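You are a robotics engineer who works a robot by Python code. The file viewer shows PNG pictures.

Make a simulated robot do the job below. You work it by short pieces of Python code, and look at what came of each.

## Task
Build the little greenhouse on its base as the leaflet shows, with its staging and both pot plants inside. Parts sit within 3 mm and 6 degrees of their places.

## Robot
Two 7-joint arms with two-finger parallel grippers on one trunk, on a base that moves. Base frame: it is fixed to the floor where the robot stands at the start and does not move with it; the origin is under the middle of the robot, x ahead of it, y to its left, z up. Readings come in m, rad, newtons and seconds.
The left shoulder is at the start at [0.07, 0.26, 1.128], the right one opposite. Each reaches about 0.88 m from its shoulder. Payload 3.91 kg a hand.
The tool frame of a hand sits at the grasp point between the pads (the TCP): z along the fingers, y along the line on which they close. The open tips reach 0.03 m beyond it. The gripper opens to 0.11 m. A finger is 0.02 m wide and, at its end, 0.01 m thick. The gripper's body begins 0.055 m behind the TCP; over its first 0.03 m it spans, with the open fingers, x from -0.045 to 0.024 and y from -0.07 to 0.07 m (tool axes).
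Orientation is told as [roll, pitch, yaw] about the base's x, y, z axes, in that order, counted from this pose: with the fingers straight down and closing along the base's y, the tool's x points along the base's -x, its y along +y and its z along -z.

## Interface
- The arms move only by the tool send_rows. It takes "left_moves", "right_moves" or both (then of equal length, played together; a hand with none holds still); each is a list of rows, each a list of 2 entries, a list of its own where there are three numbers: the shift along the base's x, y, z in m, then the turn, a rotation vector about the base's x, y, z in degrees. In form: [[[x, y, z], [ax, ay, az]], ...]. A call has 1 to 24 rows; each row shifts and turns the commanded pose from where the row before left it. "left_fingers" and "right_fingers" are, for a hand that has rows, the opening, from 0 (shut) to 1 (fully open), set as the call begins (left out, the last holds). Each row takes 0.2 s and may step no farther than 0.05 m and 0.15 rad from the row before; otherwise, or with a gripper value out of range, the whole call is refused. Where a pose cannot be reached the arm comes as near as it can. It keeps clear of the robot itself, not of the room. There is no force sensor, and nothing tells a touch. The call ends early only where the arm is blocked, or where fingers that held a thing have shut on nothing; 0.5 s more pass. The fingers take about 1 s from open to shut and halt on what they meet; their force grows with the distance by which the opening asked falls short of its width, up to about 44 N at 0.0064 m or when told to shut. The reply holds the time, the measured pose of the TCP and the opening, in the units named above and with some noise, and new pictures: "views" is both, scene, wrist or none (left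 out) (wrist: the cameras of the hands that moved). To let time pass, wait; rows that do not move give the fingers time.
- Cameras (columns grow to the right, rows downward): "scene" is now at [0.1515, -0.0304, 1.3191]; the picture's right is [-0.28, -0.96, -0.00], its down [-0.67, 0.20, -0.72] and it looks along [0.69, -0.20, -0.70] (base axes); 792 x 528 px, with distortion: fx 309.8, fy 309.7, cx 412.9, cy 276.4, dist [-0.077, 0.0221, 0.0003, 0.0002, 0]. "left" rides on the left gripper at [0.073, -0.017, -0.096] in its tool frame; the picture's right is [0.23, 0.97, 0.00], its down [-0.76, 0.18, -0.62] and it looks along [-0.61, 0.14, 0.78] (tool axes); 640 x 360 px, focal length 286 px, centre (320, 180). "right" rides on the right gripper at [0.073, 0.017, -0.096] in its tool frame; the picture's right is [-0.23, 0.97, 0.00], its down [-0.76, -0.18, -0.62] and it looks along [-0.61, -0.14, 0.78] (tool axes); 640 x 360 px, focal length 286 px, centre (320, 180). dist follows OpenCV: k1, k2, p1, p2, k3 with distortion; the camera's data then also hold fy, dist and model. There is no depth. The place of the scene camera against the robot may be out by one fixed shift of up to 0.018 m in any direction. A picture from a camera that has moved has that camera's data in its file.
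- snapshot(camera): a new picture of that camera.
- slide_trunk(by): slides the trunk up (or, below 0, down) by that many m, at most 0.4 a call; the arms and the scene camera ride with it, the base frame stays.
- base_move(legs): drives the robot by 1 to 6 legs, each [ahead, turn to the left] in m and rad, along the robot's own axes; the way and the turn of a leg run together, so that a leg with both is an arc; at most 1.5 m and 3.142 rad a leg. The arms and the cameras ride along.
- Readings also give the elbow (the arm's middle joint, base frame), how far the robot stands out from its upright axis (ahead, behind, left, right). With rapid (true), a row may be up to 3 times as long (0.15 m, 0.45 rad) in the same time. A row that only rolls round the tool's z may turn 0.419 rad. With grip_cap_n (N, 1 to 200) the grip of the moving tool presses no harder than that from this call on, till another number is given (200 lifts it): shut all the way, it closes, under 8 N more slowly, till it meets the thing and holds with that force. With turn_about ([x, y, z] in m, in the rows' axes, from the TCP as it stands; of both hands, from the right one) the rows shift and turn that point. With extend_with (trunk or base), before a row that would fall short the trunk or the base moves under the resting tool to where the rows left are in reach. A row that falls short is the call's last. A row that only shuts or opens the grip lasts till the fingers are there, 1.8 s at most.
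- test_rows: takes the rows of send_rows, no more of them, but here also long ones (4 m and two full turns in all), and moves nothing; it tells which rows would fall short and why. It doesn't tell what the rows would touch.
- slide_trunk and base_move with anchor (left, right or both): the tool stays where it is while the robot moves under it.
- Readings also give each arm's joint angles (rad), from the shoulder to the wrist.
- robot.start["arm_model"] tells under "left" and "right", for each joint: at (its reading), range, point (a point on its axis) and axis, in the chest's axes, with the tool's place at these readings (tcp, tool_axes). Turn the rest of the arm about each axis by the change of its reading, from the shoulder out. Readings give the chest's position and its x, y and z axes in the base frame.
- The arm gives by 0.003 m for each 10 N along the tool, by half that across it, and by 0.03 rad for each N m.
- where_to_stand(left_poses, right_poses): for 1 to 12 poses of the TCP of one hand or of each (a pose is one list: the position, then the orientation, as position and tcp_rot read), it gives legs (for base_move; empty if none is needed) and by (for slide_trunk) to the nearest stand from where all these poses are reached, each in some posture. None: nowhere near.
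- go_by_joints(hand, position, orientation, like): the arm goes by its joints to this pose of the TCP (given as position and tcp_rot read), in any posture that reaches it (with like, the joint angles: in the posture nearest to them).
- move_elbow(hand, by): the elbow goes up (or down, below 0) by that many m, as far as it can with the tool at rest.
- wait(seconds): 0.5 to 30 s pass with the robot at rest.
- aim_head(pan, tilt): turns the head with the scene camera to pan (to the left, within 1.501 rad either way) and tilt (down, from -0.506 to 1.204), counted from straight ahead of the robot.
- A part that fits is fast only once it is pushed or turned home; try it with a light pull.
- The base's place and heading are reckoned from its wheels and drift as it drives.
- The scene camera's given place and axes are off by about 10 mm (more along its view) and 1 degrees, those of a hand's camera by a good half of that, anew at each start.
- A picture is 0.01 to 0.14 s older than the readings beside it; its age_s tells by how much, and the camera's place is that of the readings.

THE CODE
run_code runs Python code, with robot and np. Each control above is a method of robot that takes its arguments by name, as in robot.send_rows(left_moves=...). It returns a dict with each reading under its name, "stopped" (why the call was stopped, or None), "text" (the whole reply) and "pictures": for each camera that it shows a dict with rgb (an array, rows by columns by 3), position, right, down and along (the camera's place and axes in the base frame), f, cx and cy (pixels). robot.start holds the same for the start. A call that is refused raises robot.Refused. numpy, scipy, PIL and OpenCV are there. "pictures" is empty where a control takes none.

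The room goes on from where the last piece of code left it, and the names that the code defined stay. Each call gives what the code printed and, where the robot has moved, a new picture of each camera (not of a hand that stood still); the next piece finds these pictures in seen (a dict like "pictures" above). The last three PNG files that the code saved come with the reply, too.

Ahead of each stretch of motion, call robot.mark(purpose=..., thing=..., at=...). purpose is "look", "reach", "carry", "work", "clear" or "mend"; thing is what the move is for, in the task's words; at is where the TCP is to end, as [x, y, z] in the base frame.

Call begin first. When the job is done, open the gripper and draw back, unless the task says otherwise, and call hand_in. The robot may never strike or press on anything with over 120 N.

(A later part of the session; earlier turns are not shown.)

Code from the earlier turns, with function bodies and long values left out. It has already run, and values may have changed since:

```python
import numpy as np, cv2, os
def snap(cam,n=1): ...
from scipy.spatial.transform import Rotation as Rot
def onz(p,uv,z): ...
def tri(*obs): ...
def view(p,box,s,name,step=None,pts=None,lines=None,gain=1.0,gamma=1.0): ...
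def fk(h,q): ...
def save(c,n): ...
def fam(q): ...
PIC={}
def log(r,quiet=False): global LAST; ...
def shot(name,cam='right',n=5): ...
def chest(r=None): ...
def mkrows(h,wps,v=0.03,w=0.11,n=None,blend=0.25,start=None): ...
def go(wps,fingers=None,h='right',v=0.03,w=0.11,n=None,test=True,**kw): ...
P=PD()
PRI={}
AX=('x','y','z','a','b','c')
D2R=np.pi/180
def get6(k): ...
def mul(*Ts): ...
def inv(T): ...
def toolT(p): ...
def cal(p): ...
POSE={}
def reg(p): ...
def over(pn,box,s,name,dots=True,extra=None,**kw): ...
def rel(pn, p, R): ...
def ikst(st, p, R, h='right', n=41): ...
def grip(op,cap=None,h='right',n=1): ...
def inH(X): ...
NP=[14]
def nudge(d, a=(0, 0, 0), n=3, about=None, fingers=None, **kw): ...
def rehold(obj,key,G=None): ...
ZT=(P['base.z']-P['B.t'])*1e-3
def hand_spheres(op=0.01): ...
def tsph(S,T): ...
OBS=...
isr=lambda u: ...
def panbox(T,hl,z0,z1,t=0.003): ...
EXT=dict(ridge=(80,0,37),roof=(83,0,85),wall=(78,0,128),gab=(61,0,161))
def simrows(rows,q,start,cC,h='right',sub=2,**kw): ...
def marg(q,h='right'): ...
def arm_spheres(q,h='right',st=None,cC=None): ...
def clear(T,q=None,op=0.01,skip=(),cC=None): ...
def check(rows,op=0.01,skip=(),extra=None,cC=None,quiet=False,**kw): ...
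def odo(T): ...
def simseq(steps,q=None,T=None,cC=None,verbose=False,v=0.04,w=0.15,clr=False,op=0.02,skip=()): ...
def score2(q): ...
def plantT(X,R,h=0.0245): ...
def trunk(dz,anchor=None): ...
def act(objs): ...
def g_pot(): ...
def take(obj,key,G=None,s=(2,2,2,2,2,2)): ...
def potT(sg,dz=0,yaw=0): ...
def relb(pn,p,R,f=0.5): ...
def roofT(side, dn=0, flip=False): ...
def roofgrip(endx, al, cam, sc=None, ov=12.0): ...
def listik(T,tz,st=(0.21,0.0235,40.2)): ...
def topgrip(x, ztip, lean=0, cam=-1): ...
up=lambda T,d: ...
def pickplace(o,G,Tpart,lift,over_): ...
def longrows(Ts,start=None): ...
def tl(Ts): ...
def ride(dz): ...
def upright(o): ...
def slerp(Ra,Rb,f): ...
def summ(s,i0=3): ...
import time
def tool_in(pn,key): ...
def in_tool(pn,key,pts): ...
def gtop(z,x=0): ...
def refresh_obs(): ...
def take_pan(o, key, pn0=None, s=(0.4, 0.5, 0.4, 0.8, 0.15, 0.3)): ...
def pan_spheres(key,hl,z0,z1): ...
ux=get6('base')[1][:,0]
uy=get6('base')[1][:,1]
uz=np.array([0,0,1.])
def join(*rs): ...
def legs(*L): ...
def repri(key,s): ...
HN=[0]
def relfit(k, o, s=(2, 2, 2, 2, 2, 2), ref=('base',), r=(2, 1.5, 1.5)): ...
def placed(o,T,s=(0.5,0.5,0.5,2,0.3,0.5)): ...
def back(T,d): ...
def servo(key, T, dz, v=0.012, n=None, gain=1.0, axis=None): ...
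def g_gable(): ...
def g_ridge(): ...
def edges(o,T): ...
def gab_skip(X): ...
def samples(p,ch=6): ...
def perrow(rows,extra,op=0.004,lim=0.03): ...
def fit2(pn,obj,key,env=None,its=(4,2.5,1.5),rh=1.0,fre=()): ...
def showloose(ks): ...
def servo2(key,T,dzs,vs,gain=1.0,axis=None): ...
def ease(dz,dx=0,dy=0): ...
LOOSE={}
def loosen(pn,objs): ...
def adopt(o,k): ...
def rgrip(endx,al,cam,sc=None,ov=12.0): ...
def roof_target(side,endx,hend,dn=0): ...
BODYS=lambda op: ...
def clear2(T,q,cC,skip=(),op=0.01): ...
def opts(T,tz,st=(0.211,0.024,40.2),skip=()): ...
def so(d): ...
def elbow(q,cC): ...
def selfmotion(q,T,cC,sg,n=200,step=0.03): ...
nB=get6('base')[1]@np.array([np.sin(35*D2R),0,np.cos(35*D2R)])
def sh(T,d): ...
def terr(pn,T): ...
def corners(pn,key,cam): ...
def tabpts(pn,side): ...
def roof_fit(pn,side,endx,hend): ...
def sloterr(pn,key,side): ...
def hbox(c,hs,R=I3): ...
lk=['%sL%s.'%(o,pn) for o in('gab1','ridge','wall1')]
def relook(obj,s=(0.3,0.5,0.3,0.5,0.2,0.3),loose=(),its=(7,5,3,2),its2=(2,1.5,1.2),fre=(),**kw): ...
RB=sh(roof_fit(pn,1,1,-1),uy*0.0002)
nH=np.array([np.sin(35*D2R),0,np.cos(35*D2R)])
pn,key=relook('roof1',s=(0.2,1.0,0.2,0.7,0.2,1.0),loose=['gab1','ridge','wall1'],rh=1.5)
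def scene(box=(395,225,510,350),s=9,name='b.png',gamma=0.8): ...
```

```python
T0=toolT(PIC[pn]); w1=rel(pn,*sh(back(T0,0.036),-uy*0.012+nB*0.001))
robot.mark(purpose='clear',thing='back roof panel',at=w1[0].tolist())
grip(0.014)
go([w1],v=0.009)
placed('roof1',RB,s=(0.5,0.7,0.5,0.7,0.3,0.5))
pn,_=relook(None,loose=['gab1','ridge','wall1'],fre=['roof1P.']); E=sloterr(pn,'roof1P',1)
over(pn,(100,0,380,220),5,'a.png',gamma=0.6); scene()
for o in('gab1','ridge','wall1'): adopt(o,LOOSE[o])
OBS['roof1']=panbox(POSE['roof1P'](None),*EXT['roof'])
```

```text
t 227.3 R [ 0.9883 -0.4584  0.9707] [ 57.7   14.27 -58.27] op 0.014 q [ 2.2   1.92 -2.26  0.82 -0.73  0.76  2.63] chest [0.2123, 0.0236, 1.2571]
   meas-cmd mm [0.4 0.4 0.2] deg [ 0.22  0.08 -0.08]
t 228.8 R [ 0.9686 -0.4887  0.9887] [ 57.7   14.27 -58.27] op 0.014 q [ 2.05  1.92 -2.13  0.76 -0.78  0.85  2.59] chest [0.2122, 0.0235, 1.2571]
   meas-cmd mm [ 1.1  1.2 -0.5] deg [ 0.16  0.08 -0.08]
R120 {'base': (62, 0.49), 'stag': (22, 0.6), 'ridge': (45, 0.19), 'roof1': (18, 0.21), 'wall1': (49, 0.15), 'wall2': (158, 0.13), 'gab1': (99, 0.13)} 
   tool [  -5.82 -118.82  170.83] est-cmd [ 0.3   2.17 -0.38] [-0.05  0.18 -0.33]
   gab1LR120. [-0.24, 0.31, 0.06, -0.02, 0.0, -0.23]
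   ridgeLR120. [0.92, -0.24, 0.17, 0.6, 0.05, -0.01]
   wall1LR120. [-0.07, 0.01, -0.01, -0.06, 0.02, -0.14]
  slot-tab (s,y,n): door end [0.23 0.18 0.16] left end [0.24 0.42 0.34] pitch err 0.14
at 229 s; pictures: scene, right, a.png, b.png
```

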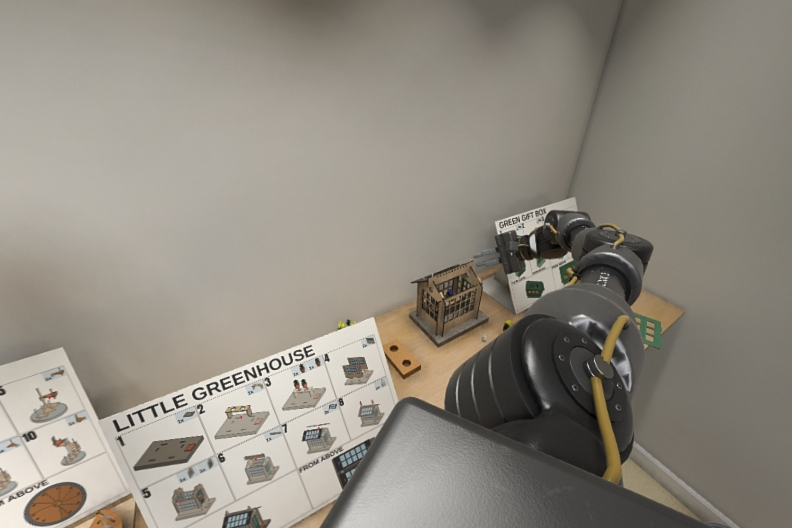

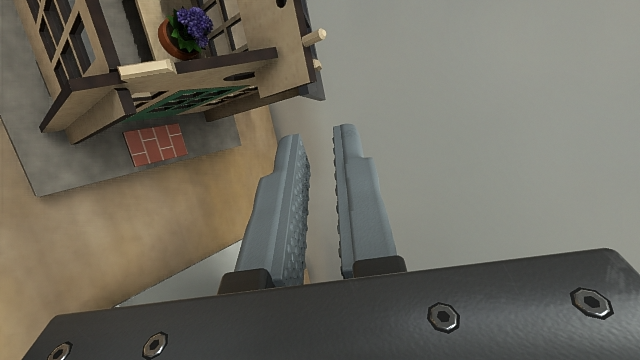

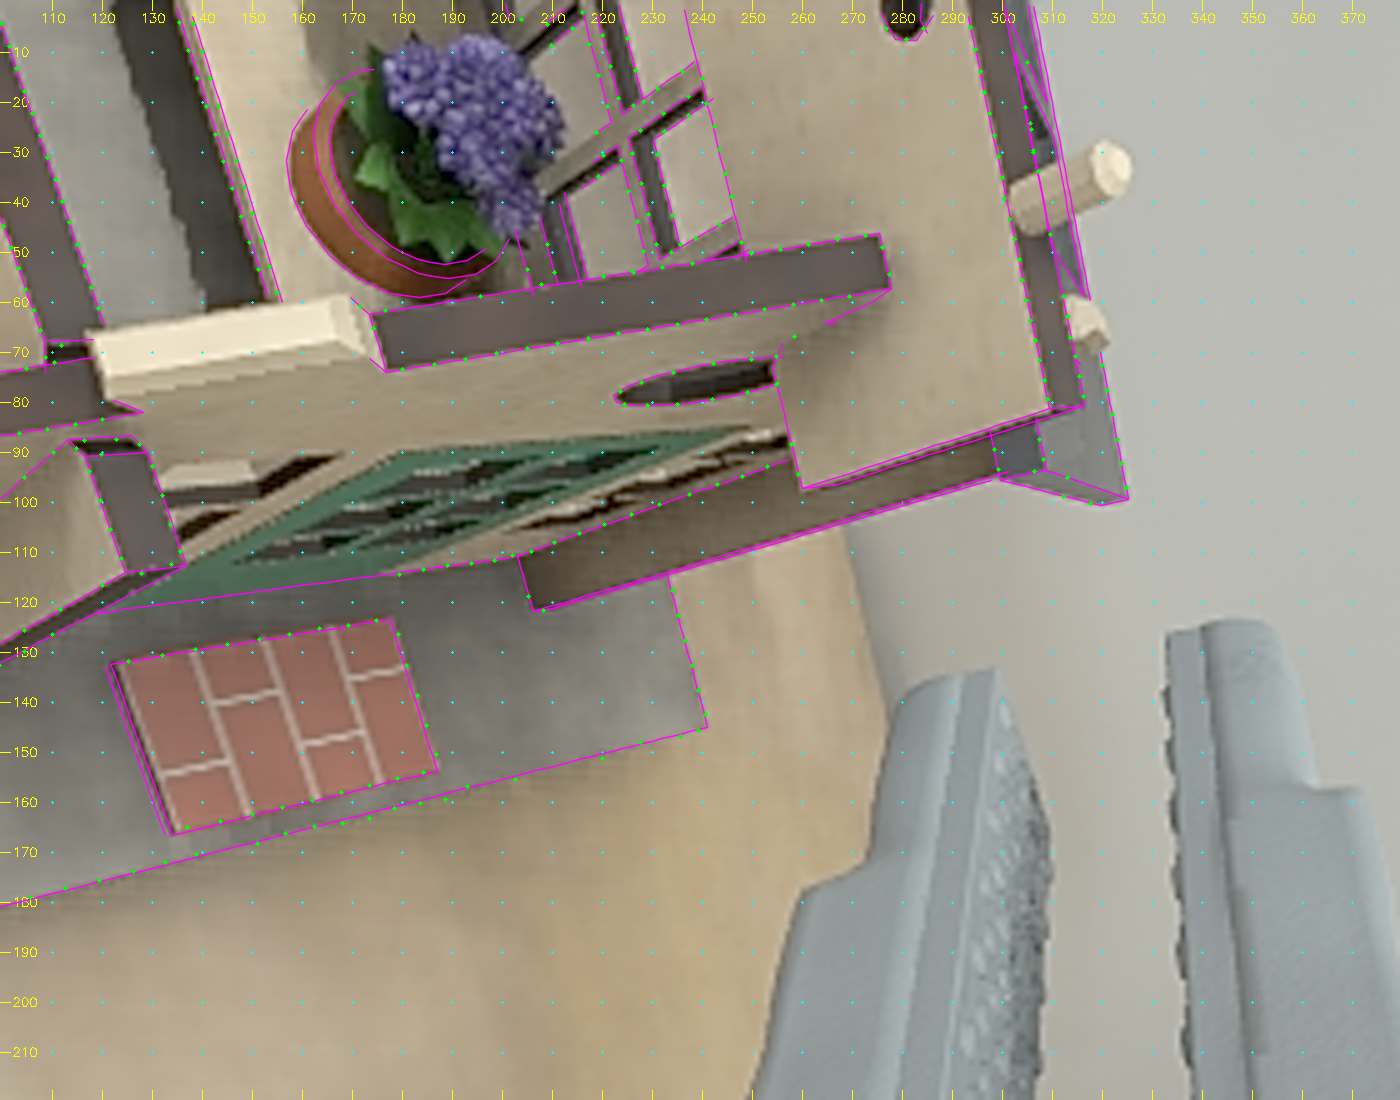

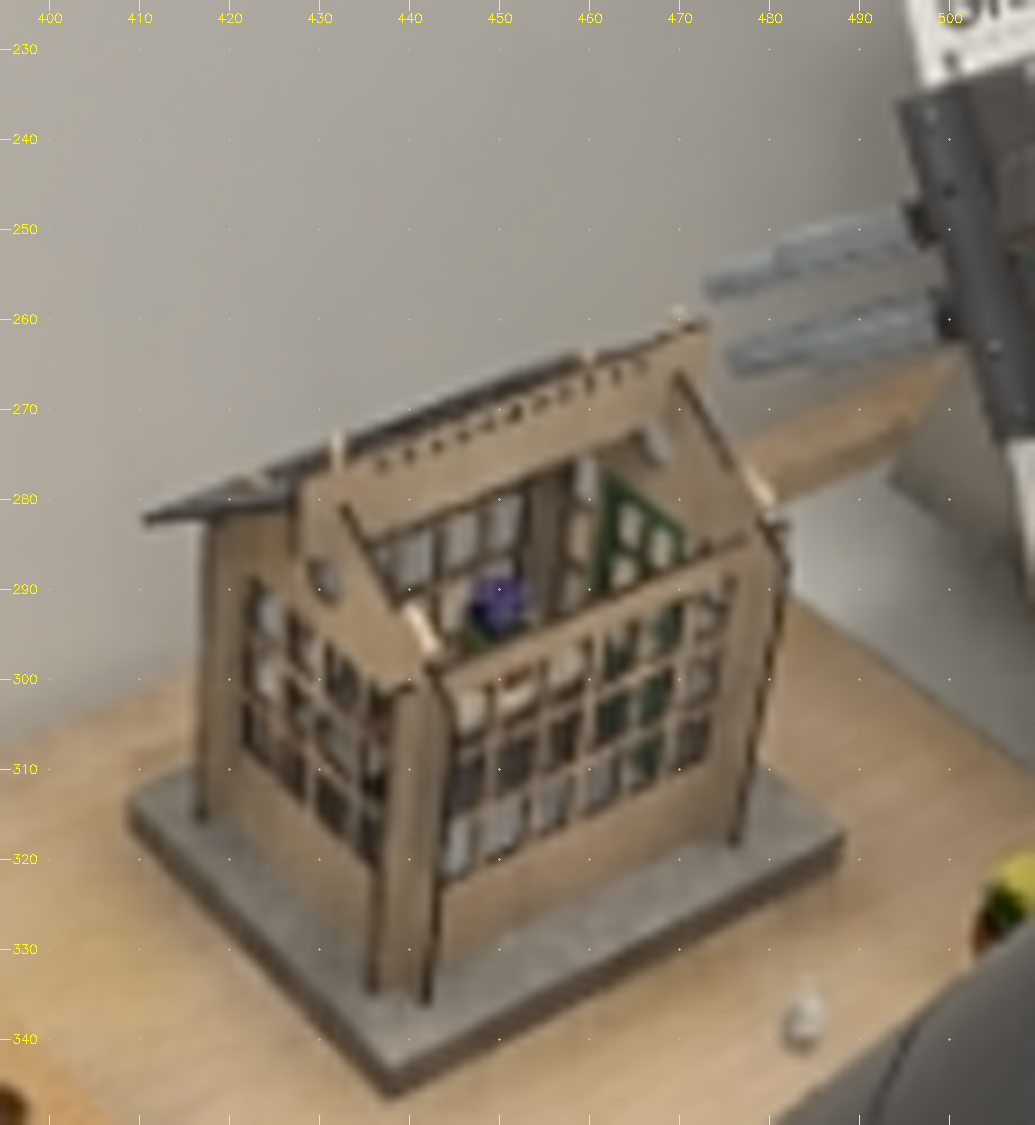

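```python
print('stand base rear',inH(onz(cal('R102'),(415,222),ZT)).round(0),inH(onz(cal('R53'),(450,227),ZT)).round(0))
print('stand top',inH(tri((cal('R102'),(541,207)),(cal('R53'),(587,211)),(cal('R70'),(531,246)))[0]).round(0))
print('bowl',inH(onz(cal('R81'),(517,50),ZT+0.03)).round(0),'flower',inH(tri((cal('R81'),(547,40)),(cal('R83'),(615,70)))[0]).round(0),inH(tri((cal('R81'),(511,63)),(cal('R83'),(568,97)))[0]).round(0))
print('cork',[inH(onz(cal('R53'),uv,ZT+0.02)).round(0) for uv in [(386,184),(479,167),(478,197),(392,212)]])
save(np.vstack([np.hstack([view(PIC['R53'],(340,130,640,290),3,None),view(PIC['R81'],(340,0,640,160),3,None)]),view(PIC['R2'],(40,60,640,300),3,None)]),'a.png')
print(OBS['leaf']); print(inH(np.array([LAST['left_position'],LAST['left_elbow'],LAST['chest position']])).round(0))
```

```text
stand base rear [-87. 301. -18.] [-86. 298. -18.]
stand top [-274.  303.  -13.]
bowl [ 72. 291.  12.] flower [ 57. 302.  45.] [ 70. 265.  52.]
cork [array([  4., 173.,   2.]), array([-107.,  171.,    2.]), array([-111.,  222.,    2.]), array([  1., 224.,   2.])]
(array([0.6644, 0.1004, 0.9345]), array([[ 0.1417,  0.4816, -0.8648],
       [-0.9899,  0.069 , -0.1238],
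       [ 0.    ,  0.8737,  0.4865]]), array([0.2102, 0.1505, 0.004 ]))
[[-147.  866.  426.]
 [-398.  824.  631.]
 [-655.  524.  439.]]
at 229 s; pictures: a.png
```

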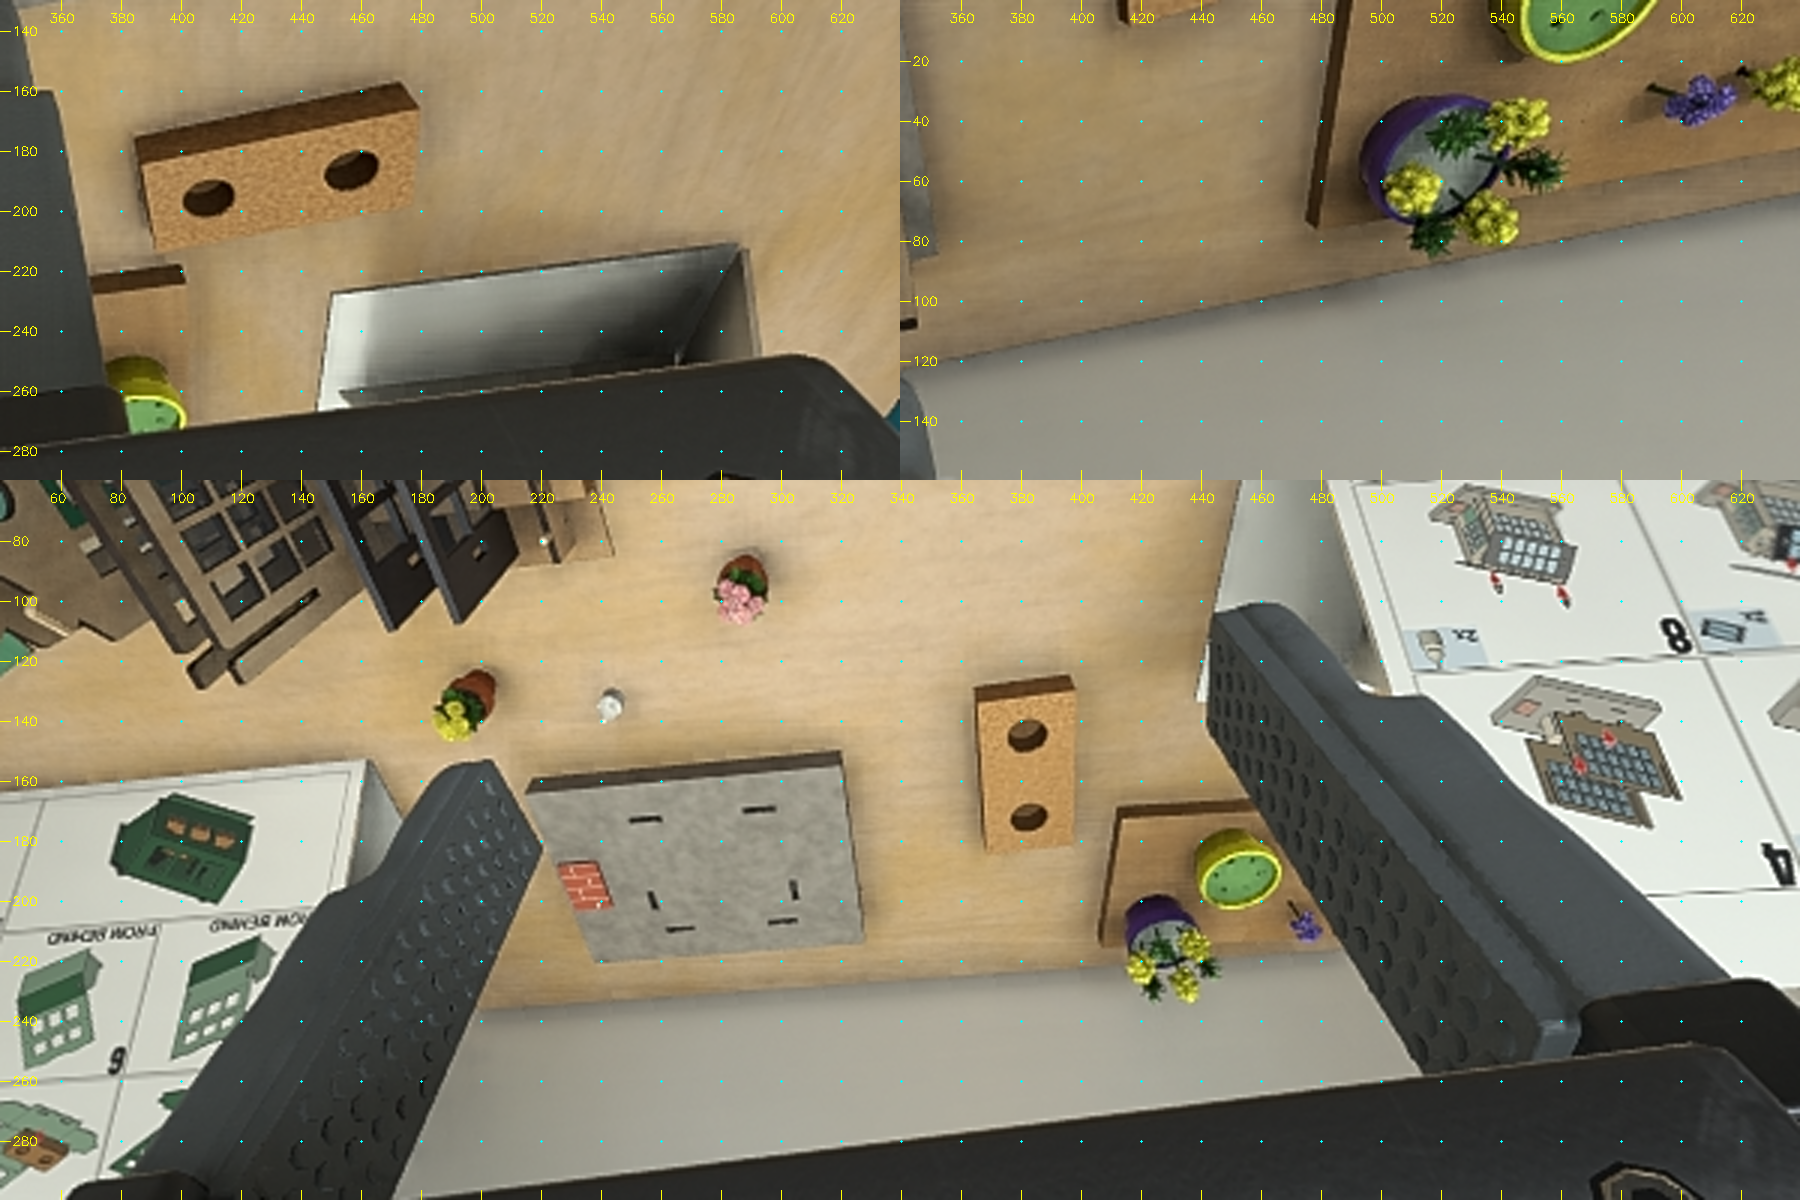

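```python
OBS['easel']=hbox((-140,510,50),(55,210,70)); OBS['flowers']=hbox((60,420,25),(65,175,45)); OBS['cork']=hbox((-53,197,-5),(57,27,13))
def cCz(tz): c,C=chest(); return (np.array([c[0],c[1],tz]),C)
OB_=None
def packobs(skip=()):
    ks=[k for k in OBS if k not in skip]; return ks,np.array([OBS[k][0] for k in ks]),np.array([OBS[k][1] for k in ks]),np.array([OBS[k][2] for k in ks])
def dist(S,pk):
    ks,c,R,hs=pk; d=np.abs(np.einsum('kni,kij->knj',S[None,:,:3]-c[:,None],R))-hs[:,None]; D=(np.linalg.norm(np.maximum(d,0),axis=2)+np.minimum(d.max(2),0)-S[None,:,3]).min(1); i=D.argmin(); return D[i],ks[i]
pk=packobs(('roof2',)); S3=get6('st3')
AL=62
for cam in (1,):
  GF=rgrip(-1,AL,cam); PF=mul(get6('roof2R'),GF); QF=mul(roof_target(-1,-1,1),GF)
  for tz in (1.34,1.40):
    for nm,T in(('pick',PF),('place',QF)):
        print('==',nm,tz,cam); cC=cCz(tz)
        L=[(q,mg,e) for mg,q,e in ikst((*cC[0][:2],40.2,tz),*odo(T),n=41) if fam(q)[0]=='B' and q[2]>0 and mg>0.1]
        for q,mg,e in sorted(L,key=lambda x:x[0][4])[::2]: print('  ',q.round(2),'%.2f'%mg,inH(e).round(0),'%d %s'%(dist(arm_spheres(q,cC=cC),pk)[0]*1e3,dist(arm_spheres(q,cC=cC),pk)[1]))
```

```text
== pick 1.34 1
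   [-0.76  0.16  1.68  1.06 -1.3   0.28  0.  ] 0.16 [-647.  128.  258.] 146 table
   [-0.83  0.14  1.53  1.12 -1.16  0.39  0.1 ] 0.31 [-663.  125.  272.] 146 table
   [-0.9   0.14  1.4   1.17 -1.02  0.48  0.2 ] 0.26 [-676.  120.  286.] 147 table
   [-0.95  0.14  1.28  1.21 -0.87  0.54  0.29] 0.20 [-685.  115.  301.] 147 table
   [-1.01  0.15  1.17  1.25 -0.72  0.59  0.38] 0.14 [-692.  108.  314.] 147 table
== place 1.34 1
   [ 1.31  0.18  2.44  1.14 -0.44  1.   -2.27] 0.13 [-118.  426.  403.] 44 wall
   [ 1.3   0.16  2.36  1.15 -0.29  1.01 -2.17] 0.21 [-121.  432.  401.] 44 wall
   [ 1.28  0.14  2.28  1.16 -0.15  1.01 -2.07] 0.28 [-124.  437.  397.] 44 wall
   [ 1.27  0.12  2.21  1.17  0.    1.02 -1.97] 0.36 [-127.  441.  393.] 44 wall
   [ 1.25  0.11  2.13  1.16  0.15  1.01 -1.88] 0.43 [-129.  443.  387.] 44 wall
   [ 1.22  0.1   2.06  1.15  0.29  1.01 -1.78] 0.51 [-132.  443.  381.] 44 wall
   [ 1.2   0.1   1.98  1.14  0.43  1.   -1.68] 0.50 [-134.  442.  375.] 44 wall
   [ 1.17  0.1   1.91  1.11  0.58  0.98 -1.58] 0.50 [-137.  439.  368.] 44 wall
   [ 1.14  0.11  1.83  1.08  0.72  0.96 -1.47] 0.51 [-139.  434.  361.] 44 wall
   [ 1.12  0.12  1.75  1.04  0.87  0.94 -1.37] 0.52 [-140.  428.  354.] 38 leaf
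   [ 1.09  0.14  1.67  0.98  1.01  0.9  -1.26] 0.45 [-141.  419.  347.] 32 leaf
   [ 1.06  0.16  1.59  0.91  1.16  0.85 -1.15] 0.31 [-142.  409.  341.] 25 leaf
   [ 1.03  0.19  1.49  0.83  1.3   0.79 -1.02] 0.16 [-142.  396.  335.] 20 leaf
== pick 1.4 1
   [-0.73  0.29  1.58  0.63 -1.3   0.39 -0.29] 0.16 [-604.   95.  320.] 146 table
   [-0.78  0.26  1.42  0.76 -1.16  0.52 -0.14] 0.31 [-620.   99.  325.] 146 table
   [-0.83  0.24  1.29  0.85 -1.02  0.6  -0.  ] 0.33 [-633.  100.  332.] 146 table
   [-0.87  0.23  1.18  0.91 -0.87  0.66  0.12] 0.28 [-644.   99.  340.] 147 table
   [-0.91  0.23  1.07  0.97 -0.72  0.71  0.24] 0.24 [-652.   97.  348.] 147 table
   [-0.95  0.24  0.98  1.   -0.58  0.74  0.35] 0.21 [-657.   93.  357.] 147 table
   [-0.98  0.25  0.88  1.03 -0.44  0.76  0.46] 0.17 [-661.   89.  365.] 147 table
   [-1.01  0.26  0.79  1.05 -0.29  0.78  0.57] 0.14 [-663.   84.  372.] 147 table
   [-1.03  0.28  0.7   1.07 -0.15  0.79  0.67] 0.12 [-663.   78.  379.] 147 table
== place 1.4 1
   [ 1.14  0.22  2.46  0.89 -0.44  1.11 -2.23] 0.10 [-136.  399.  408.] 44 wall
   [ 1.14  0.21  2.4   0.91 -0.29  1.11 -2.12] 0.17 [-136.  403.  409.] 44 wall
   [ 1.14  0.2   2.33  0.93 -0.15  1.12 -2.01] 0.23 [-137.  406.  409.] 44 wall
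   [ 1.13  0.19  2.27  0.93  0.    1.12 -1.9 ] 0.30 [-138.  408.  408.] 44 wall
   [ 1.12  0.18  2.2   0.93  0.15  1.12 -1.79] 0.36 [-139.  408.  407.] 44 wall
   [ 1.11  0.18  2.14  0.91  0.29  1.11 -1.68] 0.42 [-140.  406.  404.] 44 wall
   [ 1.1   0.19  2.08  0.89  0.43  1.11 -1.57] 0.49 [-140.  403.  401.] 44 wall
   [ 1.08  0.2   2.02  0.85  0.58  1.11 -1.45] 0.55 [-141.  397.  398.] 44 wall
   [ 1.06  0.22  1.96  0.8   0.72  1.1  -1.34] 0.60 [-141.  388.  396.] 44 wall
   [ 1.05  0.25  1.92  0.73  0.87  1.1  -1.21] 0.60 [-140.  377.  393.] 41 wall
   [ 1.03  0.29  1.88  0.63  1.01  1.11 -1.07] 0.45 [-139.  360.  393.] 32 wall
   [ 1.02  0.36  1.91  0.46  1.16  1.17 -0.91] 0.31 [-137.  331.  394.] 24 wall
at 229 s; pictures: none, as the robot has not moved
```

```python
HS=hand_spheres(0.004)
def roof_sph(G):
    pts=[(x,0,z) for x in np.linspace(-78,78,11) for z in (5,43,81)]+[(x,0,z) for x in(-78,78) for z in (18,30,56,68)]; t,R=inv(G); return np.c_[np.array(pts)*1e-3@R.T+t,np.full(len(pts),0.006)]
def evalpath(wps,q,T,cC,S_tool,pk,want=0.045,v=0.04,w=0.13,verbose=False,ends=(2,3),mgw=0.25):
    rows,_=mkrows('right',wps,v,w,start=T); tr=simrows(rows,q,T,cC,sub=1); cost=0.03*len(rows); n=len(tr); qp=q; mn=(9,''); L=0
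    for i,(Ti,qi,ok) in enumerate(tr):
        d1=dist(tsph(S_tool,mul(S3,Ti)),pk); d2=dist(arm_spheres(qi,cC=cC),pk); wv=want*min(1,(i+1)/(ends[0]+1),(n-i)/(ends[1]+1))
        cost+=40*max(0,wv-d1[0])+40*max(0,min(want,0.04)-d2[0])+2*max(0,mgw-marg(qi))+(0 if ok else 2)+2*max(0,0.6-qi[3]); dq=np.abs(qi-qp).max(); L+=np.linalg.norm(qi-qp); cost+=2*max(0,dq-0.2); qp=qi
        if verbose: print(i,inH(Ti[0]).round(0),qi.round(2),ok,'m%.2f'%marg(qi),'tool %d %s'%(d1[0]*1e3,d1[1]),'arm %d %s'%(d2[0]*1e3,d2[1]))
    return cost+0.1*L,tr[-1][1]
def vias(A,B,x):
    k=len(x)//6; out=[]
    for j in range(k):
        f=(j+1)/(k+1); out.append((A[0]+(B[0]-A[0])*f+x[6*j:6*j+3]*0.1,Rot.from_rotvec(x[6*j+3:6*j+6]*0.4).as_matrix()@slerp(A[1],B[1],f)))
    return out
def cma(f,x0,sig,tmax,lam=16,seed=0):
    rng=np.random.default_rng(seed); m=np.array(x0,float); s=np.full(len(m),sig); best=(f(m),m.copy()); t0=time.time(); g=0
    while time.time()-t0<tmax:
        X=m+s*rng.standard_normal((lam,len(m))); F=np.array([f(x) for x in X]); i=np.argsort(F)[:lam//4]
        if F[i[0]]<best[0]: best=(F[i[0]],X[i[0]].copy())
        s=np.sqrt(0.85*s**2+0.15*((X[i]-m)**2).mean(0)); m=X[i].mean(0); g+=1
    print('gens',g,'best %.2f'%best[0]); return best[1]
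nF=get6('base')[1]@np.array([-np.sin(35*D2R),0,np.cos(35*D2R)])
TZ=1.36; cC=cCz(TZ); GF=rgrip(-1,AL,1); PF=mul(get6('roof2R'),GF); QF=mul(roof_target(-1,-1,1),GF); ST=np.r_[HS,roof_sph(GF)]
def ik_like(T,cC,like): return min([q for mg,q,e in ikst((*cC[0][:2],np.degrees(np.arctan2(cC[1][1,0],cC[1][0,0])),cC[0][2]),*T,n=81)],key=lambda q:np.abs(q-like).sum())
qP=ik_like(odo(PF),cC,np.array([-0.85,0.18,1.4,1.05,-1.05,0.5,0.1])); print(qP.round(2))
A_=odo(up(PF,0.03)); B_=odo(sh(QF,nF*0.04+uz*0.02)); C_=odo(sh(QF,nF*0.024)); qA=simseq([A_],qP,odo(PF),cC)['q']
f=lambda x:evalpath(vias(A_,B_,x)+[B_,C_],qA,A_,cC,ST,pk)[0]
x0=np.array([0,0,1.2,0,0,0, 0,0,1.0,0,0,0.]); xC=cma(f,x0,0.5,40); print(xC.round(2))
evalpath(vias(A_,B_,xC)+[B_,C_],qA,A_,cC,ST,pk,verbose=True)
```

```text
[-0.86  0.16  1.4   1.06 -1.05  0.49  0.11]
gens 50 best 1.57
[ 1.44 -1.32  2.6  -3.51 -1.29 -0.6   0.32  0.19  2.65 -1.59 -0.32 -0.52]
0 [-395.  -99.   89.] [-0.86  0.1   1.5   1.26 -1.05  0.39  0.2 ] True m0.29 tool 23 rack arm 176 table
1 [-379. -106.  110.] [-0.81  0.04  1.56  1.41 -0.97  0.29  0.21] True m0.34 tool 37 yellow arm 182 table
2 [-362. -112.  131.] [-0.76  0.    1.6   1.53 -0.88  0.2   0.2 ] True m0.39 tool 54 yellow arm 188 table
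3 [-346. -119.  152.] [-0.71 -0.02  1.63  1.62 -0.8   0.12  0.17] True m0.38 tool 87 yellow arm 193 table
4 [-330. -125.  172.] [-0.65 -0.03  1.65  1.7  -0.71  0.05  0.11] True m0.37 tool 107 table arm 198 table
5 [-313. -131.  193.] [-0.59 -0.04  1.65  1.76 -0.62 -0.    0.03] True m0.37 tool 122 rack arm 203 table
6 [-297. -138.  214.] [-0.53 -0.03  1.66  1.8  -0.53 -0.05 -0.07] True m0.37 tool 128 rack arm 208 table
7 [-281. -144.  235.] [-0.46 -0.01  1.65  1.82 -0.43 -0.07 -0.19] True m0.39 tool 137 rack arm 200 table
8 [-265. -150.  256.] [-0.4   0.01  1.64  1.83 -0.34 -0.07 -0.32] True m0.42 tool 150 rack arm 179 table
9 [-248. -157.  277.] [-0.33  0.05  1.63  1.83 -0.26 -0.05 -0.45] True m0.45 tool 163 gift arm 160 table
10 [-232. -163.  298.] [-0.27  0.09  1.61  1.8  -0.18 -0.   -0.58] True m0.49 tool 177 gift arm 145 table
11 [-216. -169.  319.] [-0.22  0.14  1.59  1.77 -0.11  0.06 -0.71] True m0.54 tool 183 gab1t-1 arm 137 table
12 [-199. -176.  340.] [-0.17  0.19  1.57  1.72 -0.05  0.15 -0.82] True m0.60 tool 178 gab1t-1 arm 135 table
13 [-183. -182.  361.] [-0.13  0.26  1.54  1.65  0.    0.25 -0.93] True m0.66 tool 176 wall arm 139 table
14 [-168. -181.  380.] [-0.09  0.3   1.51  1.6   0.05  0.34 -1.02] True m0.71 tool 166 wall arm 144 table
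15 [-162. -150.  389.] [ 0.03  0.24  1.46  1.76  0.13  0.17 -1.12] True m0.64 tool 165 wall arm 134 table
16 [-156. -113.  396.] [ 0.16  0.17  1.4   1.9   0.22  0.05 -1.25] True m0.57 tool 167 wall arm 101 leaf
17 [-150.  -76.  403.] [ 0.3   0.1   1.34  2.01  0.32 -0.03 -1.41] True m0.50 tool 170 wall arm 74 leaf
18 [-144.  -40.  410.] [ 0.45  0.04  1.27  2.09  0.43 -0.05 -1.58] True m0.42 tool 175 wall arm 48 leaf
19 [-139.   -3.  418.] [ 0.61 -0.03  1.21  2.14  0.53 -0.   -1.75] True m0.37 tool 162 leaf arm 40 leaf
20 [-133.   32.  421.] [ 0.75 -0.1   1.16  2.15  0.62  0.1  -1.87] True m0.30 tool 149 leaf arm 41 leaf
21 [-122.   52.  402.] [ 0.82 -0.14  1.17  2.09  0.68  0.21 -1.88] True m0.26 tool 121 leaf arm 44 leaf
22 [-109.   61.  368.] [ 0.85 -0.15  1.21  1.98  0.73  0.32 -1.83] True m0.25 tool 93 leaf arm 45 leaf
23 [-96.  70. 332.] [ 0.89 -0.14  1.26  1.85  0.79  0.42 -1.76] True m0.26 tool 72 leaf arm 43 leaf
24 [-82.  79. 295.] [ 0.94 -0.12  1.33  1.71  0.85  0.51 -1.68] True m0.28 tool 60 leaf arm 41 leaf
25 [-69.  87. 259.] [ 0.99 -0.08  1.41  1.55  0.9   0.6  -1.59] True m0.32 tool 65 leaf arm 41 leaf
26 [-56.  95. 222.] [ 1.05 -0.01  1.51  1.37  0.95  0.7  -1.48] True m0.39 tool 46 ridge arm 45 leaf
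27 [-44. 100. 185.] [ 1.07  0.06  1.63  1.17  0.97  0.81 -1.37] True m0.46 tool 22 gab2t-1 arm 48 leaf
28 [-39. 100. 170.] [ 1.07  0.09  1.67  1.09  0.96  0.85 -1.33] True m0.49 tool 8 gab2t-1 arm 46 leaf
at 229 s; pictures: none, as the robot has not moved
```

```python
def plen(W): Pp=np.array([w[0] for w in W]); return np.linalg.norm(np.diff(Pp,axis=0),axis=1).sum()
RES={}
for TZ in (1.36,1.41):
    cC=cCz(TZ); qP=ik_like(odo(PF),cC,np.array([-0.85,0.18,1.4,1.05,-1.0,0.5,0.1])); qA=simseq([A_],qP,odo(PF),cC)['q']
    f=lambda x:evalpath(vias(A_,B_,x)+[B_,C_],qA,A_,cC,ST,pk,mgw=0.3)[0]+2.0*plen([A_]+vias(A_,B_,x)+[B_])
    x=cma(f,xC*0.7,0.5,45,seed=1); RES[TZ]=(x,qP); print(TZ,qP.round(2),x.round(2),plen([A_]+vias(A_,B_,x)+[B_]))
    evalpath(vias(A_,B_,x)+[B_,C_],qA,A_,cC,ST,pk,verbose=True)
```

```text
gens 49 best 2.97
1.36 [-0.86  0.16  1.4   1.06 -1.05  0.49  0.11] [ 0.53 -1.14  1.43 -1.86 -1.81 -0.44  0.1   0.25  1.23 -0.03 -0.6  -1.26] 0.6161213936266217
0 [-396.  -99.   87.] [-0.86  0.09  1.5   1.25 -1.05  0.4   0.2 ] True m0.29 tool 22 rack arm 174 table
1 [-381. -105.  105.] [-0.8   0.03  1.57  1.38 -0.97  0.33  0.22] True m0.36 tool 39 yellow arm 175 table
2 [-367. -110.  123.] [-0.73 -0.01  1.62  1.48 -0.88  0.26  0.22] True m0.39 tool 58 yellow arm 175 table
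3 [-353. -115.  141.] [-0.66 -0.04  1.65  1.57 -0.8   0.21  0.19] True m0.36 tool 73 table arm 174 table
4 [-339. -121.  159.] [-0.59 -0.06  1.68  1.63 -0.71  0.16  0.15] True m0.34 tool 82 table arm 172 table
5 [-324. -126.  176.] [-0.52 -0.07  1.7   1.68 -0.62  0.13  0.09] True m0.33 tool 91 table arm 170 table
6 [-310. -132.  194.] [-0.44 -0.07  1.71  1.72 -0.53  0.11  0.01] True m0.33 tool 92 rack arm 168 table
7 [-296. -137.  212.] [-0.37 -0.06  1.71  1.74 -0.44  0.11 -0.08] True m0.34 tool 96 rack arm 163 table
8 [-282. -143.  230.] [-0.29 -0.03  1.71  1.74 -0.35  0.13 -0.18] True m0.37 tool 103 rack arm 154 table
9 [-267. -148.  247.] [-0.22 -0.    1.71  1.73 -0.27  0.17 -0.28] True m0.40 tool 114 rack arm 138 table
10 [-254. -149.  263.] [-0.14  0.02  1.69  1.72 -0.2   0.23 -0.37] True m0.42 tool 123 rack arm 126 table
11 [-243. -130.  267.] [-0.05 -0.02  1.68  1.84 -0.13  0.04 -0.43] True m0.38 tool 132 rack arm 117 table
12 [-232. -108.  269.] [ 0.06 -0.06  1.65  1.95 -0.04 -0.12 -0.53] True m0.35 tool 140 rack arm 116 table
13 [-221.  -86.  271.] [ 0.19 -0.08  1.62  2.04  0.07 -0.25 -0.67] True m0.32 tool 134 pink arm 121 table
14 [-211.  -64.  273.] [ 0.33 -0.1   1.6   2.1   0.2  -0.34 -0.85] True m0.30 tool 130 pink arm 96 leaf
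15 [-200.  -42.  275.] [ 0.49 -0.11  1.57  2.14  0.33 -0.36 -1.05] True m0.29 tool 137 pink arm 66 leaf
16 [-189.  -20.  277.] [ 0.65 -0.11  1.55  2.16  0.47 -0.34 -1.25] True m0.29 tool 136 gab2t-1 arm 45 leaf
17 [-179.    3.  279.] [ 0.8  -0.12  1.54  2.16  0.58 -0.26 -1.41] True m0.29 tool 130 leaf arm 41 leaf
18 [-168.   25.  281.] [ 0.94 -0.11  1.52  2.14  0.69 -0.15 -1.52] True m0.29 tool 108 leaf arm 38 leaf
19 [-156.   46.  282.] [ 1.05 -0.11  1.51  2.1   0.77 -0.02 -1.58] True m0.29 tool 85 leaf arm 54 leaf
20 [-138.   62.  273.] [ 1.09 -0.11  1.51  1.99  0.81  0.13 -1.58] True m0.29 tool 67 leaf arm 64 leaf
21 [-113.   73.  254.] [ 1.08 -0.1   1.52  1.82  0.83  0.31 -1.56] True m0.30 tool 56 leaf arm 60 leaf
22 [-88.  84. 234.] [ 1.08 -0.07  1.55  1.63  0.85  0.48 -1.52] True m0.33 tool 62 leaf arm 57 leaf
23 [-63.  94. 212.] [ 1.08 -0.02  1.59  1.41  0.89  0.67 -1.48] True m0.38 tool 46 ridge arm 54 leaf
24 [-44. 100. 185.] [ 1.09  0.06  1.67  1.19  0.91  0.83 -1.41] True m0.46 tool 21 gab2t-1 arm 52 leaf
25 [-39. 100. 170.] [ 1.09  0.09  1.71  1.11  0.9   0.87 -1.37] True m0.49 tool 8 gab2t-1 arm 50 leaf
gens 53 best 2.51
1.41 [-0.83  0.27  1.23  0.79 -0.98  0.66 -0.01] [ 0.7  -0.83  1.18 -0.87 -1.36 -0.58  0.66 -0.42  1.42 -0.27 -1.54 -1.65] 0.5770129899850652
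0 [-393.  -98.   88.] [-0.82  0.15  1.41  1.06 -1.    0.47  0.09] True m0.33 tool 23 rack arm 174 table
1 [-371. -102.  109.] [-0.74  0.06  1.51  1.26 -0.92  0.32  0.16] True m0.41 tool 32 yellow arm 177 table
2 [-349. -106.  129.] [-0.66  0.    1.57  1.41 -0.83  0.2   0.19] True m0.40 tool 56 yellow arm 180 table
3 [-327. -110.  150.] [-0.57 -0.04  1.61  1.54 -0.72  0.1   0.2 ] True m0.36 tool 87 table arm 184 table
4 [-305. -113.  170.] [-0.48 -0.06  1.63  1.63 -0.61  0.    0.16] True m0.34 tool 94 rack arm 190 table
5 [-283. -117.  191.] [-0.38 -0.07  1.64  1.71 -0.5  -0.08  0.1 ] True m0.33 tool 97 rack arm 194 rack
6 [-261. -121.  211.] [-0.28 -0.06  1.64  1.75 -0.37 -0.13 -0.  ] True m0.34 tool 109 rack arm 192 table
7 [-239. -123.  231.] [-0.17 -0.05  1.62  1.78 -0.24 -0.15 -0.13] True m0.35 tool 120 rack arm 179 table
8 [-221. -117.  244.] [-0.05 -0.05  1.61  1.83 -0.11 -0.22 -0.24] True m0.35 tool 133 rack arm 167 table
9 [-205. -103.  253.] [ 0.09 -0.05  1.59  1.88  0.04 -0.31 -0.38] True m0.35 tool 125 pink arm 164 leaf
10 [-189.  -89.  261.] [ 0.24 -0.05  1.56  1.91  0.21 -0.34 -0.54] True m0.35 tool 123 pink arm 121 leaf
11 [-173.  -75.  270.] [ 0.39 -0.03  1.53  1.92  0.37 -0.31 -0.7 ] True m0.37 tool 130 gab2s-1 arm 83 leaf
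12 [-157.  -61.  278.] [ 0.53 -0.01  1.51  1.9   0.51 -0.24 -0.83] True m0.39 tool 109 gab2t-1 arm 51 leaf
13 [-142.  -48.  287.] [ 0.67  0.01  1.48  1.86  0.63 -0.13 -0.92] True m0.41 tool 94 gab2t-1 arm 41 leaf
14 [-126.  -34.  295.] [ 0.79  0.04  1.46  1.8   0.74  0.   -0.96] True m0.44 tool 88 gab2t-1 arm 45 leaf
15 [-111.  -19.  300.] [ 0.9   0.07  1.46  1.72  0.83  0.15 -0.96] True m0.48 tool 79 gab2peg arm 57 leaf
16 [-100.   -1.  289.] [ 0.92  0.06  1.45  1.65  0.87  0.23 -1.02] True m0.46 tool 75 ridge arm 60 leaf
17 [-91.  17. 273.] [ 0.92  0.05  1.45  1.57  0.91  0.32 -1.07] True m0.45 tool 70 gab2peg arm 62 leaf
18 [-82.  35. 258.] [ 0.93  0.04  1.45  1.48  0.96  0.4  -1.11] True m0.44 tool 53 gab2peg arm 63 leaf
19 [-72.  54. 242.] [ 0.94  0.04  1.46  1.38  1.    0.49 -1.15] True m0.45 tool 45 ridge arm 66 leaf
20 [-63.  72. 227.] [ 0.96  0.06  1.49  1.25  1.05  0.59 -1.17] True m0.42 tool 47 ridge arm 69 leaf
21 [-53.  89. 210.] [ 0.98  0.09  1.53  1.1   1.1   0.7  -1.17] True m0.36 tool 35 ridge arm 59 wall
22 [-44. 100. 185.] [ 1.    0.16  1.64  0.9   1.12  0.85 -1.11] True m0.35 tool 22 gab2t-1 arm 45 wall
23 [-39. 100. 170.] [ 1.01  0.21  1.73  0.78  1.1   0.94 -1.06] True m0.37 tool 8 gab2t-1 arm 41 wall
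at 229 s; pictures: none, as the robot has not moved
```

```python
TZ=1.385; cC=cCz(TZ); q0=np.array(LAST['right_joint angles']); pkA=packobs()
def fkT(q,cC): x,R,_,_=fk('right',q); return (cC[1]@x+cC[0],cC[1]@R)
def jpath(qa,qb,cC,verbose=False,n=21):
    Ta,Tb=fkT(qa,cC),fkT(qb,cC); d=Tb[0]-Ta[0]; dev=0; zmin=9; cl=(9,''); Pp=[]
    for f in np.linspace(0,1,n):
        q=qa+(qb-qa)*f; T=fkT(q,cC); u=np.clip((T[0]-Ta[0])@d/(d@d),0,1); dev=max(dev,np.linalg.norm(T[0]-Ta[0]-u*d)); zmin=min(zmin,T[0][2]); Pp.append(T)
        c=dist(np.r_[tsph(HS,mul(S3,T)),arm_spheres(q,cC=cC)],pkA); cl=min(cl,c)
        if verbose: print('  ',inH(T[0]).round(0),(T[1][:,2]@get6('base')[1]).round(2),'elbow',inH(elbow(q,cC)).round(0),'%d %s'%(c[0]*1e3,c[1]))
    return dict(dev=round(dev,3),sink=round(min(Ta[0][2],Tb[0][2])-zmin,3),cl=(round(cl[0],3),cl[1]),len=round(plen(Pp),2))
for dz,dx in [(0.06,-0.04),(0.12,-0.02),(0.18,0.05),(0.22,0.12)]:
    Tm=odo(sh(PF,uz*dz+ux*dx))
    L=[q for mg,q,e in ikst((*cC[0][:2],40.2,TZ),*Tm,n=21) if q[1]<1.5 and q[2]>0 and mg>0.12]
    print(dz,dx)
    for q in L:
        s=simseq([odo(back(PF,0.045)),odo(PF)],q,Tm,cC); print('  ',q.round(2),jpath(q0,q,cC),'-> pick',s['ok'],s['q'].round(2))
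```

```text
0.06 -0.04
   [-0.91  0.1   1.51  1.13 -1.16  0.49  0.11] {'dev': np.float64(0.499), 'sink': np.float64(0.062), 'cl': (np.float64(-0.079), 'wall'), 'len': np.float64(1.47)} -> pick True [-0.82  0.21  1.39  0.91 -1.08  0.52 -0.01]
   [-0.97  0.1   1.38  1.18 -1.02  0.57  0.2 ] {'dev': np.float64(0.508), 'sink': np.float64(0.069), 'cl': (np.float64(-0.075), 'wall'), 'len': np.float64(1.47)} -> pick True [-0.87  0.2   1.27  0.97 -0.95  0.59  0.1 ]
   [-0.85  0.12  1.65  1.07 -1.3   0.39  0.01] {'dev': np.float64(0.486), 'sink': np.float64(0.054), 'cl': (np.float64(-0.085), 'wall'), 'len': np.float64(1.46)} -> pick True [-0.77  0.23  1.52  0.83 -1.22  0.43 -0.12]
   [-1.03  0.1   1.27  1.22 -0.87  0.62  0.29] {'dev': np.float64(0.515), 'sink': np.float64(0.077), 'cl': (np.float64(-0.072), 'wall'), 'len': np.float64(1.48)} -> pick True [-0.91  0.2   1.16  1.02 -0.81  0.65  0.21]
0.12 -0.02
   [-0.94  0.06  1.6   1.39 -1.16  0.4   0.32] {'dev': np.float64(0.53), 'sink': np.float64(0.07), 'cl': (np.float64(-0.075), 'wall'), 'len': np.float64(1.48)} -> pick True [-0.83  0.21  1.36  0.92 -1.06  0.54  0.01]
   [-0.87  0.07  1.73  1.36 -1.3   0.32  0.26] {'dev': np.float64(0.52), 'sink': np.float64(0.059), 'cl': (np.float64(-0.078), 'wall'), 'len': np.float64(1.47)} -> pick True [-0.78  0.22  1.49  0.85 -1.19  0.45 -0.1 ]
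   [-1.01  0.05  1.47  1.43 -1.02  0.47  0.4 ] {'dev': np.float64(0.537), 'sink': np.float64(0.082), 'cl': (np.float64(-0.071), 'wall'), 'len': np.float64(1.48)} -> pick True [-0.88  0.2   1.25  0.98 -0.92  0.61  0.12]
0.18 0.05
   [-0.91  0.12  1.68  1.63 -1.16  0.24  0.59] {'dev': np.float64(0.538), 'sink': np.float64(0.06), 'cl': (np.float64(-0.071), 'wall'), 'len': np.float64(1.41)} -> pick True [-0.83  0.21  1.37  0.92 -1.06  0.54  0.01]
   [-0.82  0.14  1.8   1.6  -1.3   0.17  0.54] {'dev': np.float64(0.533), 'sink': np.float64(0.047), 'cl': (np.float64(-0.073), 'wall'), 'len': np.float64(1.4)} -> pick True [-0.78  0.22  1.5   0.84 -1.2   0.45 -0.1 ]
   [-0.99  0.11  1.57  1.65 -1.02  0.3   0.64] {'dev': np.float64(0.543), 'sink': np.float64(0.075), 'cl': (np.float64(-0.068), 'wall'), 'len': np.float64(1.42)} -> pick True [-0.88  0.2   1.25  0.98 -0.93  0.6   0.12]
0.22 0.12
   [-0.87  0.24  1.7   1.73 -1.16  0.11  0.77] {'dev': np.float64(0.527), 'sink': np.float64(0.049), 'cl': (np.float64(-0.067), 'wall'), 'len': np.float64(1.32)} -> pick True [-0.83  0.21  1.38  0.91 -1.07  0.53  0.  ]
   [-0.96  0.23  1.6   1.75 -1.02  0.16  0.82] {'dev': np.float64(0.529), 'sink': np.float64(0.065), 'cl': (np.float64(-0.065), 'wall'), 'len': np.float64(1.33)} -> pick True [-0.87  0.2   1.26  0.97 -0.93  0.6   0.12]
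   [-0.78  0.26  1.81  1.71 -1.3   0.05  0.73] {'dev': np.float64(0.524), 'sink': np.float64(0.034), 'cl': (np.float64(-0.07), 'wall'), 'len': np.float64(1.31)} -> pick True [-0.78  0.23  1.51  0.84 -1.21  0.44 -0.11]
at 229 s; pictures: none, as the robot has not moved
```

```python
Ta=fkT(q0,cC); Th=odo(sh(back(PF,0.045),uz*0.07)); print(inH(Ta[0]).round(0),inH(Th[0]).round(0))
x,R,Pp,A=fk('right',q0); print('q1 axis (house)',(cC[1]@A[0]@get6('base')[1]).round(2),'shoulder',inH(cC[1]@Pp[1]+cC[0]).round(0))
for f_ in (0.15,0.3,0.45,0.6):
  for dy in (0,0.06):
    Tm=(Ta[0]+(Th[0]-Ta[0])*f_*[1,1,0.6]+uy*dy,slerp(Ta[1],Th[1],f_))
    L=[q for mg,q,e in ikst((*cC[0][:2],40.2,TZ),*Tm,n=15) if q[1]<1.57 and q[2]>-0.5 and mg>0.12 and q[5]>0]
    print(f_,dy,inH(Tm[0]).round(0))
    for q in L:
        j=jpath(q0,q,cC)
        if j['dev']>0.3: continue
        s=simseq([Th,odo(back(PF,0.045)),odo(PF)],q,Tm,cC); print('  ',q.round(2),'dev %.2f sink %.2f len %.2f cl %.3f %s'%(j['dev'],j['sink'],j['len'],*j['cl']),'-> pick',s['ok'],'%.2f'%s['mg'],s['q'].round(2))
```

```text
[  -8. -122.  300.] [-441.  -97.  141.]
q1 axis (house) [ 0.49 -0.87  0.  ] shoulder [-466.  332.  567.]
0.15 0 [ -73. -118.  286.]
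   [-0.89  0.99  1.37  0.94 -1.24  0.38  2.04] dev 0.28 sink 0.02 len 0.75 cl -0.044 wall -> pick True 0.06 [-0.93  0.21  1.11  1.04 -0.73  0.67  0.27]
0.15 0.06 [-73. -58. 286.]
0.3 0 [-138. -114.  272.]
0.3 0.06 [-138.  -54.  272.]
0.45 0 [-203. -111.  257.]
0.45 0.06 [-203.  -51.  257.]
0.6 0 [-268. -107.  243.]
0.6 0.06 [-268.  -47.  243.]
at 229 s; pictures: none, as the robot has not moved
```

```python
rng=np.random.default_rng(0); Hh=odo(back(PF,0.045)); found=[]; t_=time.time(); n=0; from collections import Counter; cnt=Counter()
while time.time()-t_<70:
    x=rng.standard_normal(12)*np.tile([0.8,1.0,0.6,1.5,1.5,1.5],2); W_=vias(Ta,Th,x)+[Th,Hh]; n+=1
    rows,_=mkrows('right',W_,0.05,0.15,start=Ta); tr=simrows(rows,q0,Ta,cC,sub=1,it=3); q=tr[-1][1]; ok=all(t[2] for t in tr); cnt[(fam(q)+('+' if q[2]>0 else '-'),ok)]+=1
    if q[2]>0 and fam(q)[0]=='B': found.append((ok,min(marg(t[1]) for t in tr),len(rows),x,q))
print(n,cnt)
for ok,mg,nr,x,q in sorted(found,key=lambda a:(-a[0],-a[1]))[:12]: print(ok,'%.2f'%mg,nr,x.round(1),q.round(2))
```

```text
2187 Counter({('Ao-', False): 1779, ('Ai-', False): 252, ('Bi-', False): 43, ('Ci-', False): 29, ('Bo+', False): 24, ('Do-', False): 14, ('Bi+', False): 12, ('Do+', False): 9, ('Di+', False): 6, ('Co-', False): 6, ('Di-', False): 5, ('Bo-', False): 5, ('Co+', False): 3})
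False 0.01 30 [ 1.3  0.9  0.6  0.1  1.4  0.6  0.5 -0.2 -0.9  1.5 -2.9 -0.4] [-0.71  0.4   0.01  0.04  1.46  1.11  2.14]
False 0.01 21 [ 1.2 -0.2  0.9 -0.4  1.3  0.9 -0.   0.7  0.5 -0.4  0.2 -1.4] [-0.82  0.58  0.98  0.04 -1.46  1.11 -0.55]
False 0.01 33 [ 1.1 -0.2  0.2 -0.5  2.5 -1.   0.1  0.6  1.2  1.9 -2.1  0.1] [-0.98  0.15  1.18  1.06 -0.84  0.7   0.21]
False 0.01 34 [-0.5 -0.1  0.5  2.2 -1.9  2.3  1.1  0.8  0.2 -0.5  2.2  2.9] [-0.71  0.4   0.01  0.04  1.46  1.11  2.14]
False 0.01 26 [ 1.  -0.3  0.5 -0.7  2.6  0.3 -0.3  2.6 -0.2 -1.8  0.3 -0.1] [-0.82  0.58  0.98  0.04 -1.46  1.11 -0.55]
False 0.01 38 [ 0.2 -0.6 -0.3  1.7  0.3  2.1 -0.8  1.1  0.5 -4.5 -0.1  2.3] [-0.71  0.4   0.01  0.04  1.46  1.11  2.14]
False 0.01 30 [ 0.3 -1.3  1.4 -0.   3.6 -1.3 -0.5  2.6 -0.6  0.6 -0.5 -1.2] [-0.82  0.58  0.98  0.04 -1.46  1.11 -0.55]
False 0.01 28 [ 0.5 -0.9  0.4 -0.6  3.3  0.2  0.7 -1.2 -1.7  0.2  0.4  1.1] [-0.71  0.4   0.01  0.04  1.46  1.11  2.14]
False 0.01 42 [-1.7 -0.5 -0.2 -1.1  3.4 -4.3 -0.9 -0.5  0.3  1.2  0.1  0.9] [-0.87  0.17  1.46  0.91 -1.19  0.54 -0.05]
False 0.01 32 [-0.4  0.1 -1.1 -1.3  3.2  1.7  1.  -2.1 -0.1  0.7 -0.1  1.3] [-0.82  0.58  0.98  0.04 -1.46  1.11 -0.55]
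False 0.01 26 [ 0.7  1.2  0.6  0.4  1.8  2.2  0.5 -0.6 -0.3  0.2 -1.   1.1] [-0.82  0.58  0.98  0.04 -1.46  1.11 -0.55]
False 0.01 25 [ 0.7 -0.6 -0.  -1.2  2.6 -0.3  0.2  0.6 -0.3  0.8  0.9 -0.6] [-0.82  0.58  0.98  0.04 -1.46  1.11 -0.55]
at 229 s; pictures: none, as the robot has not moved
```

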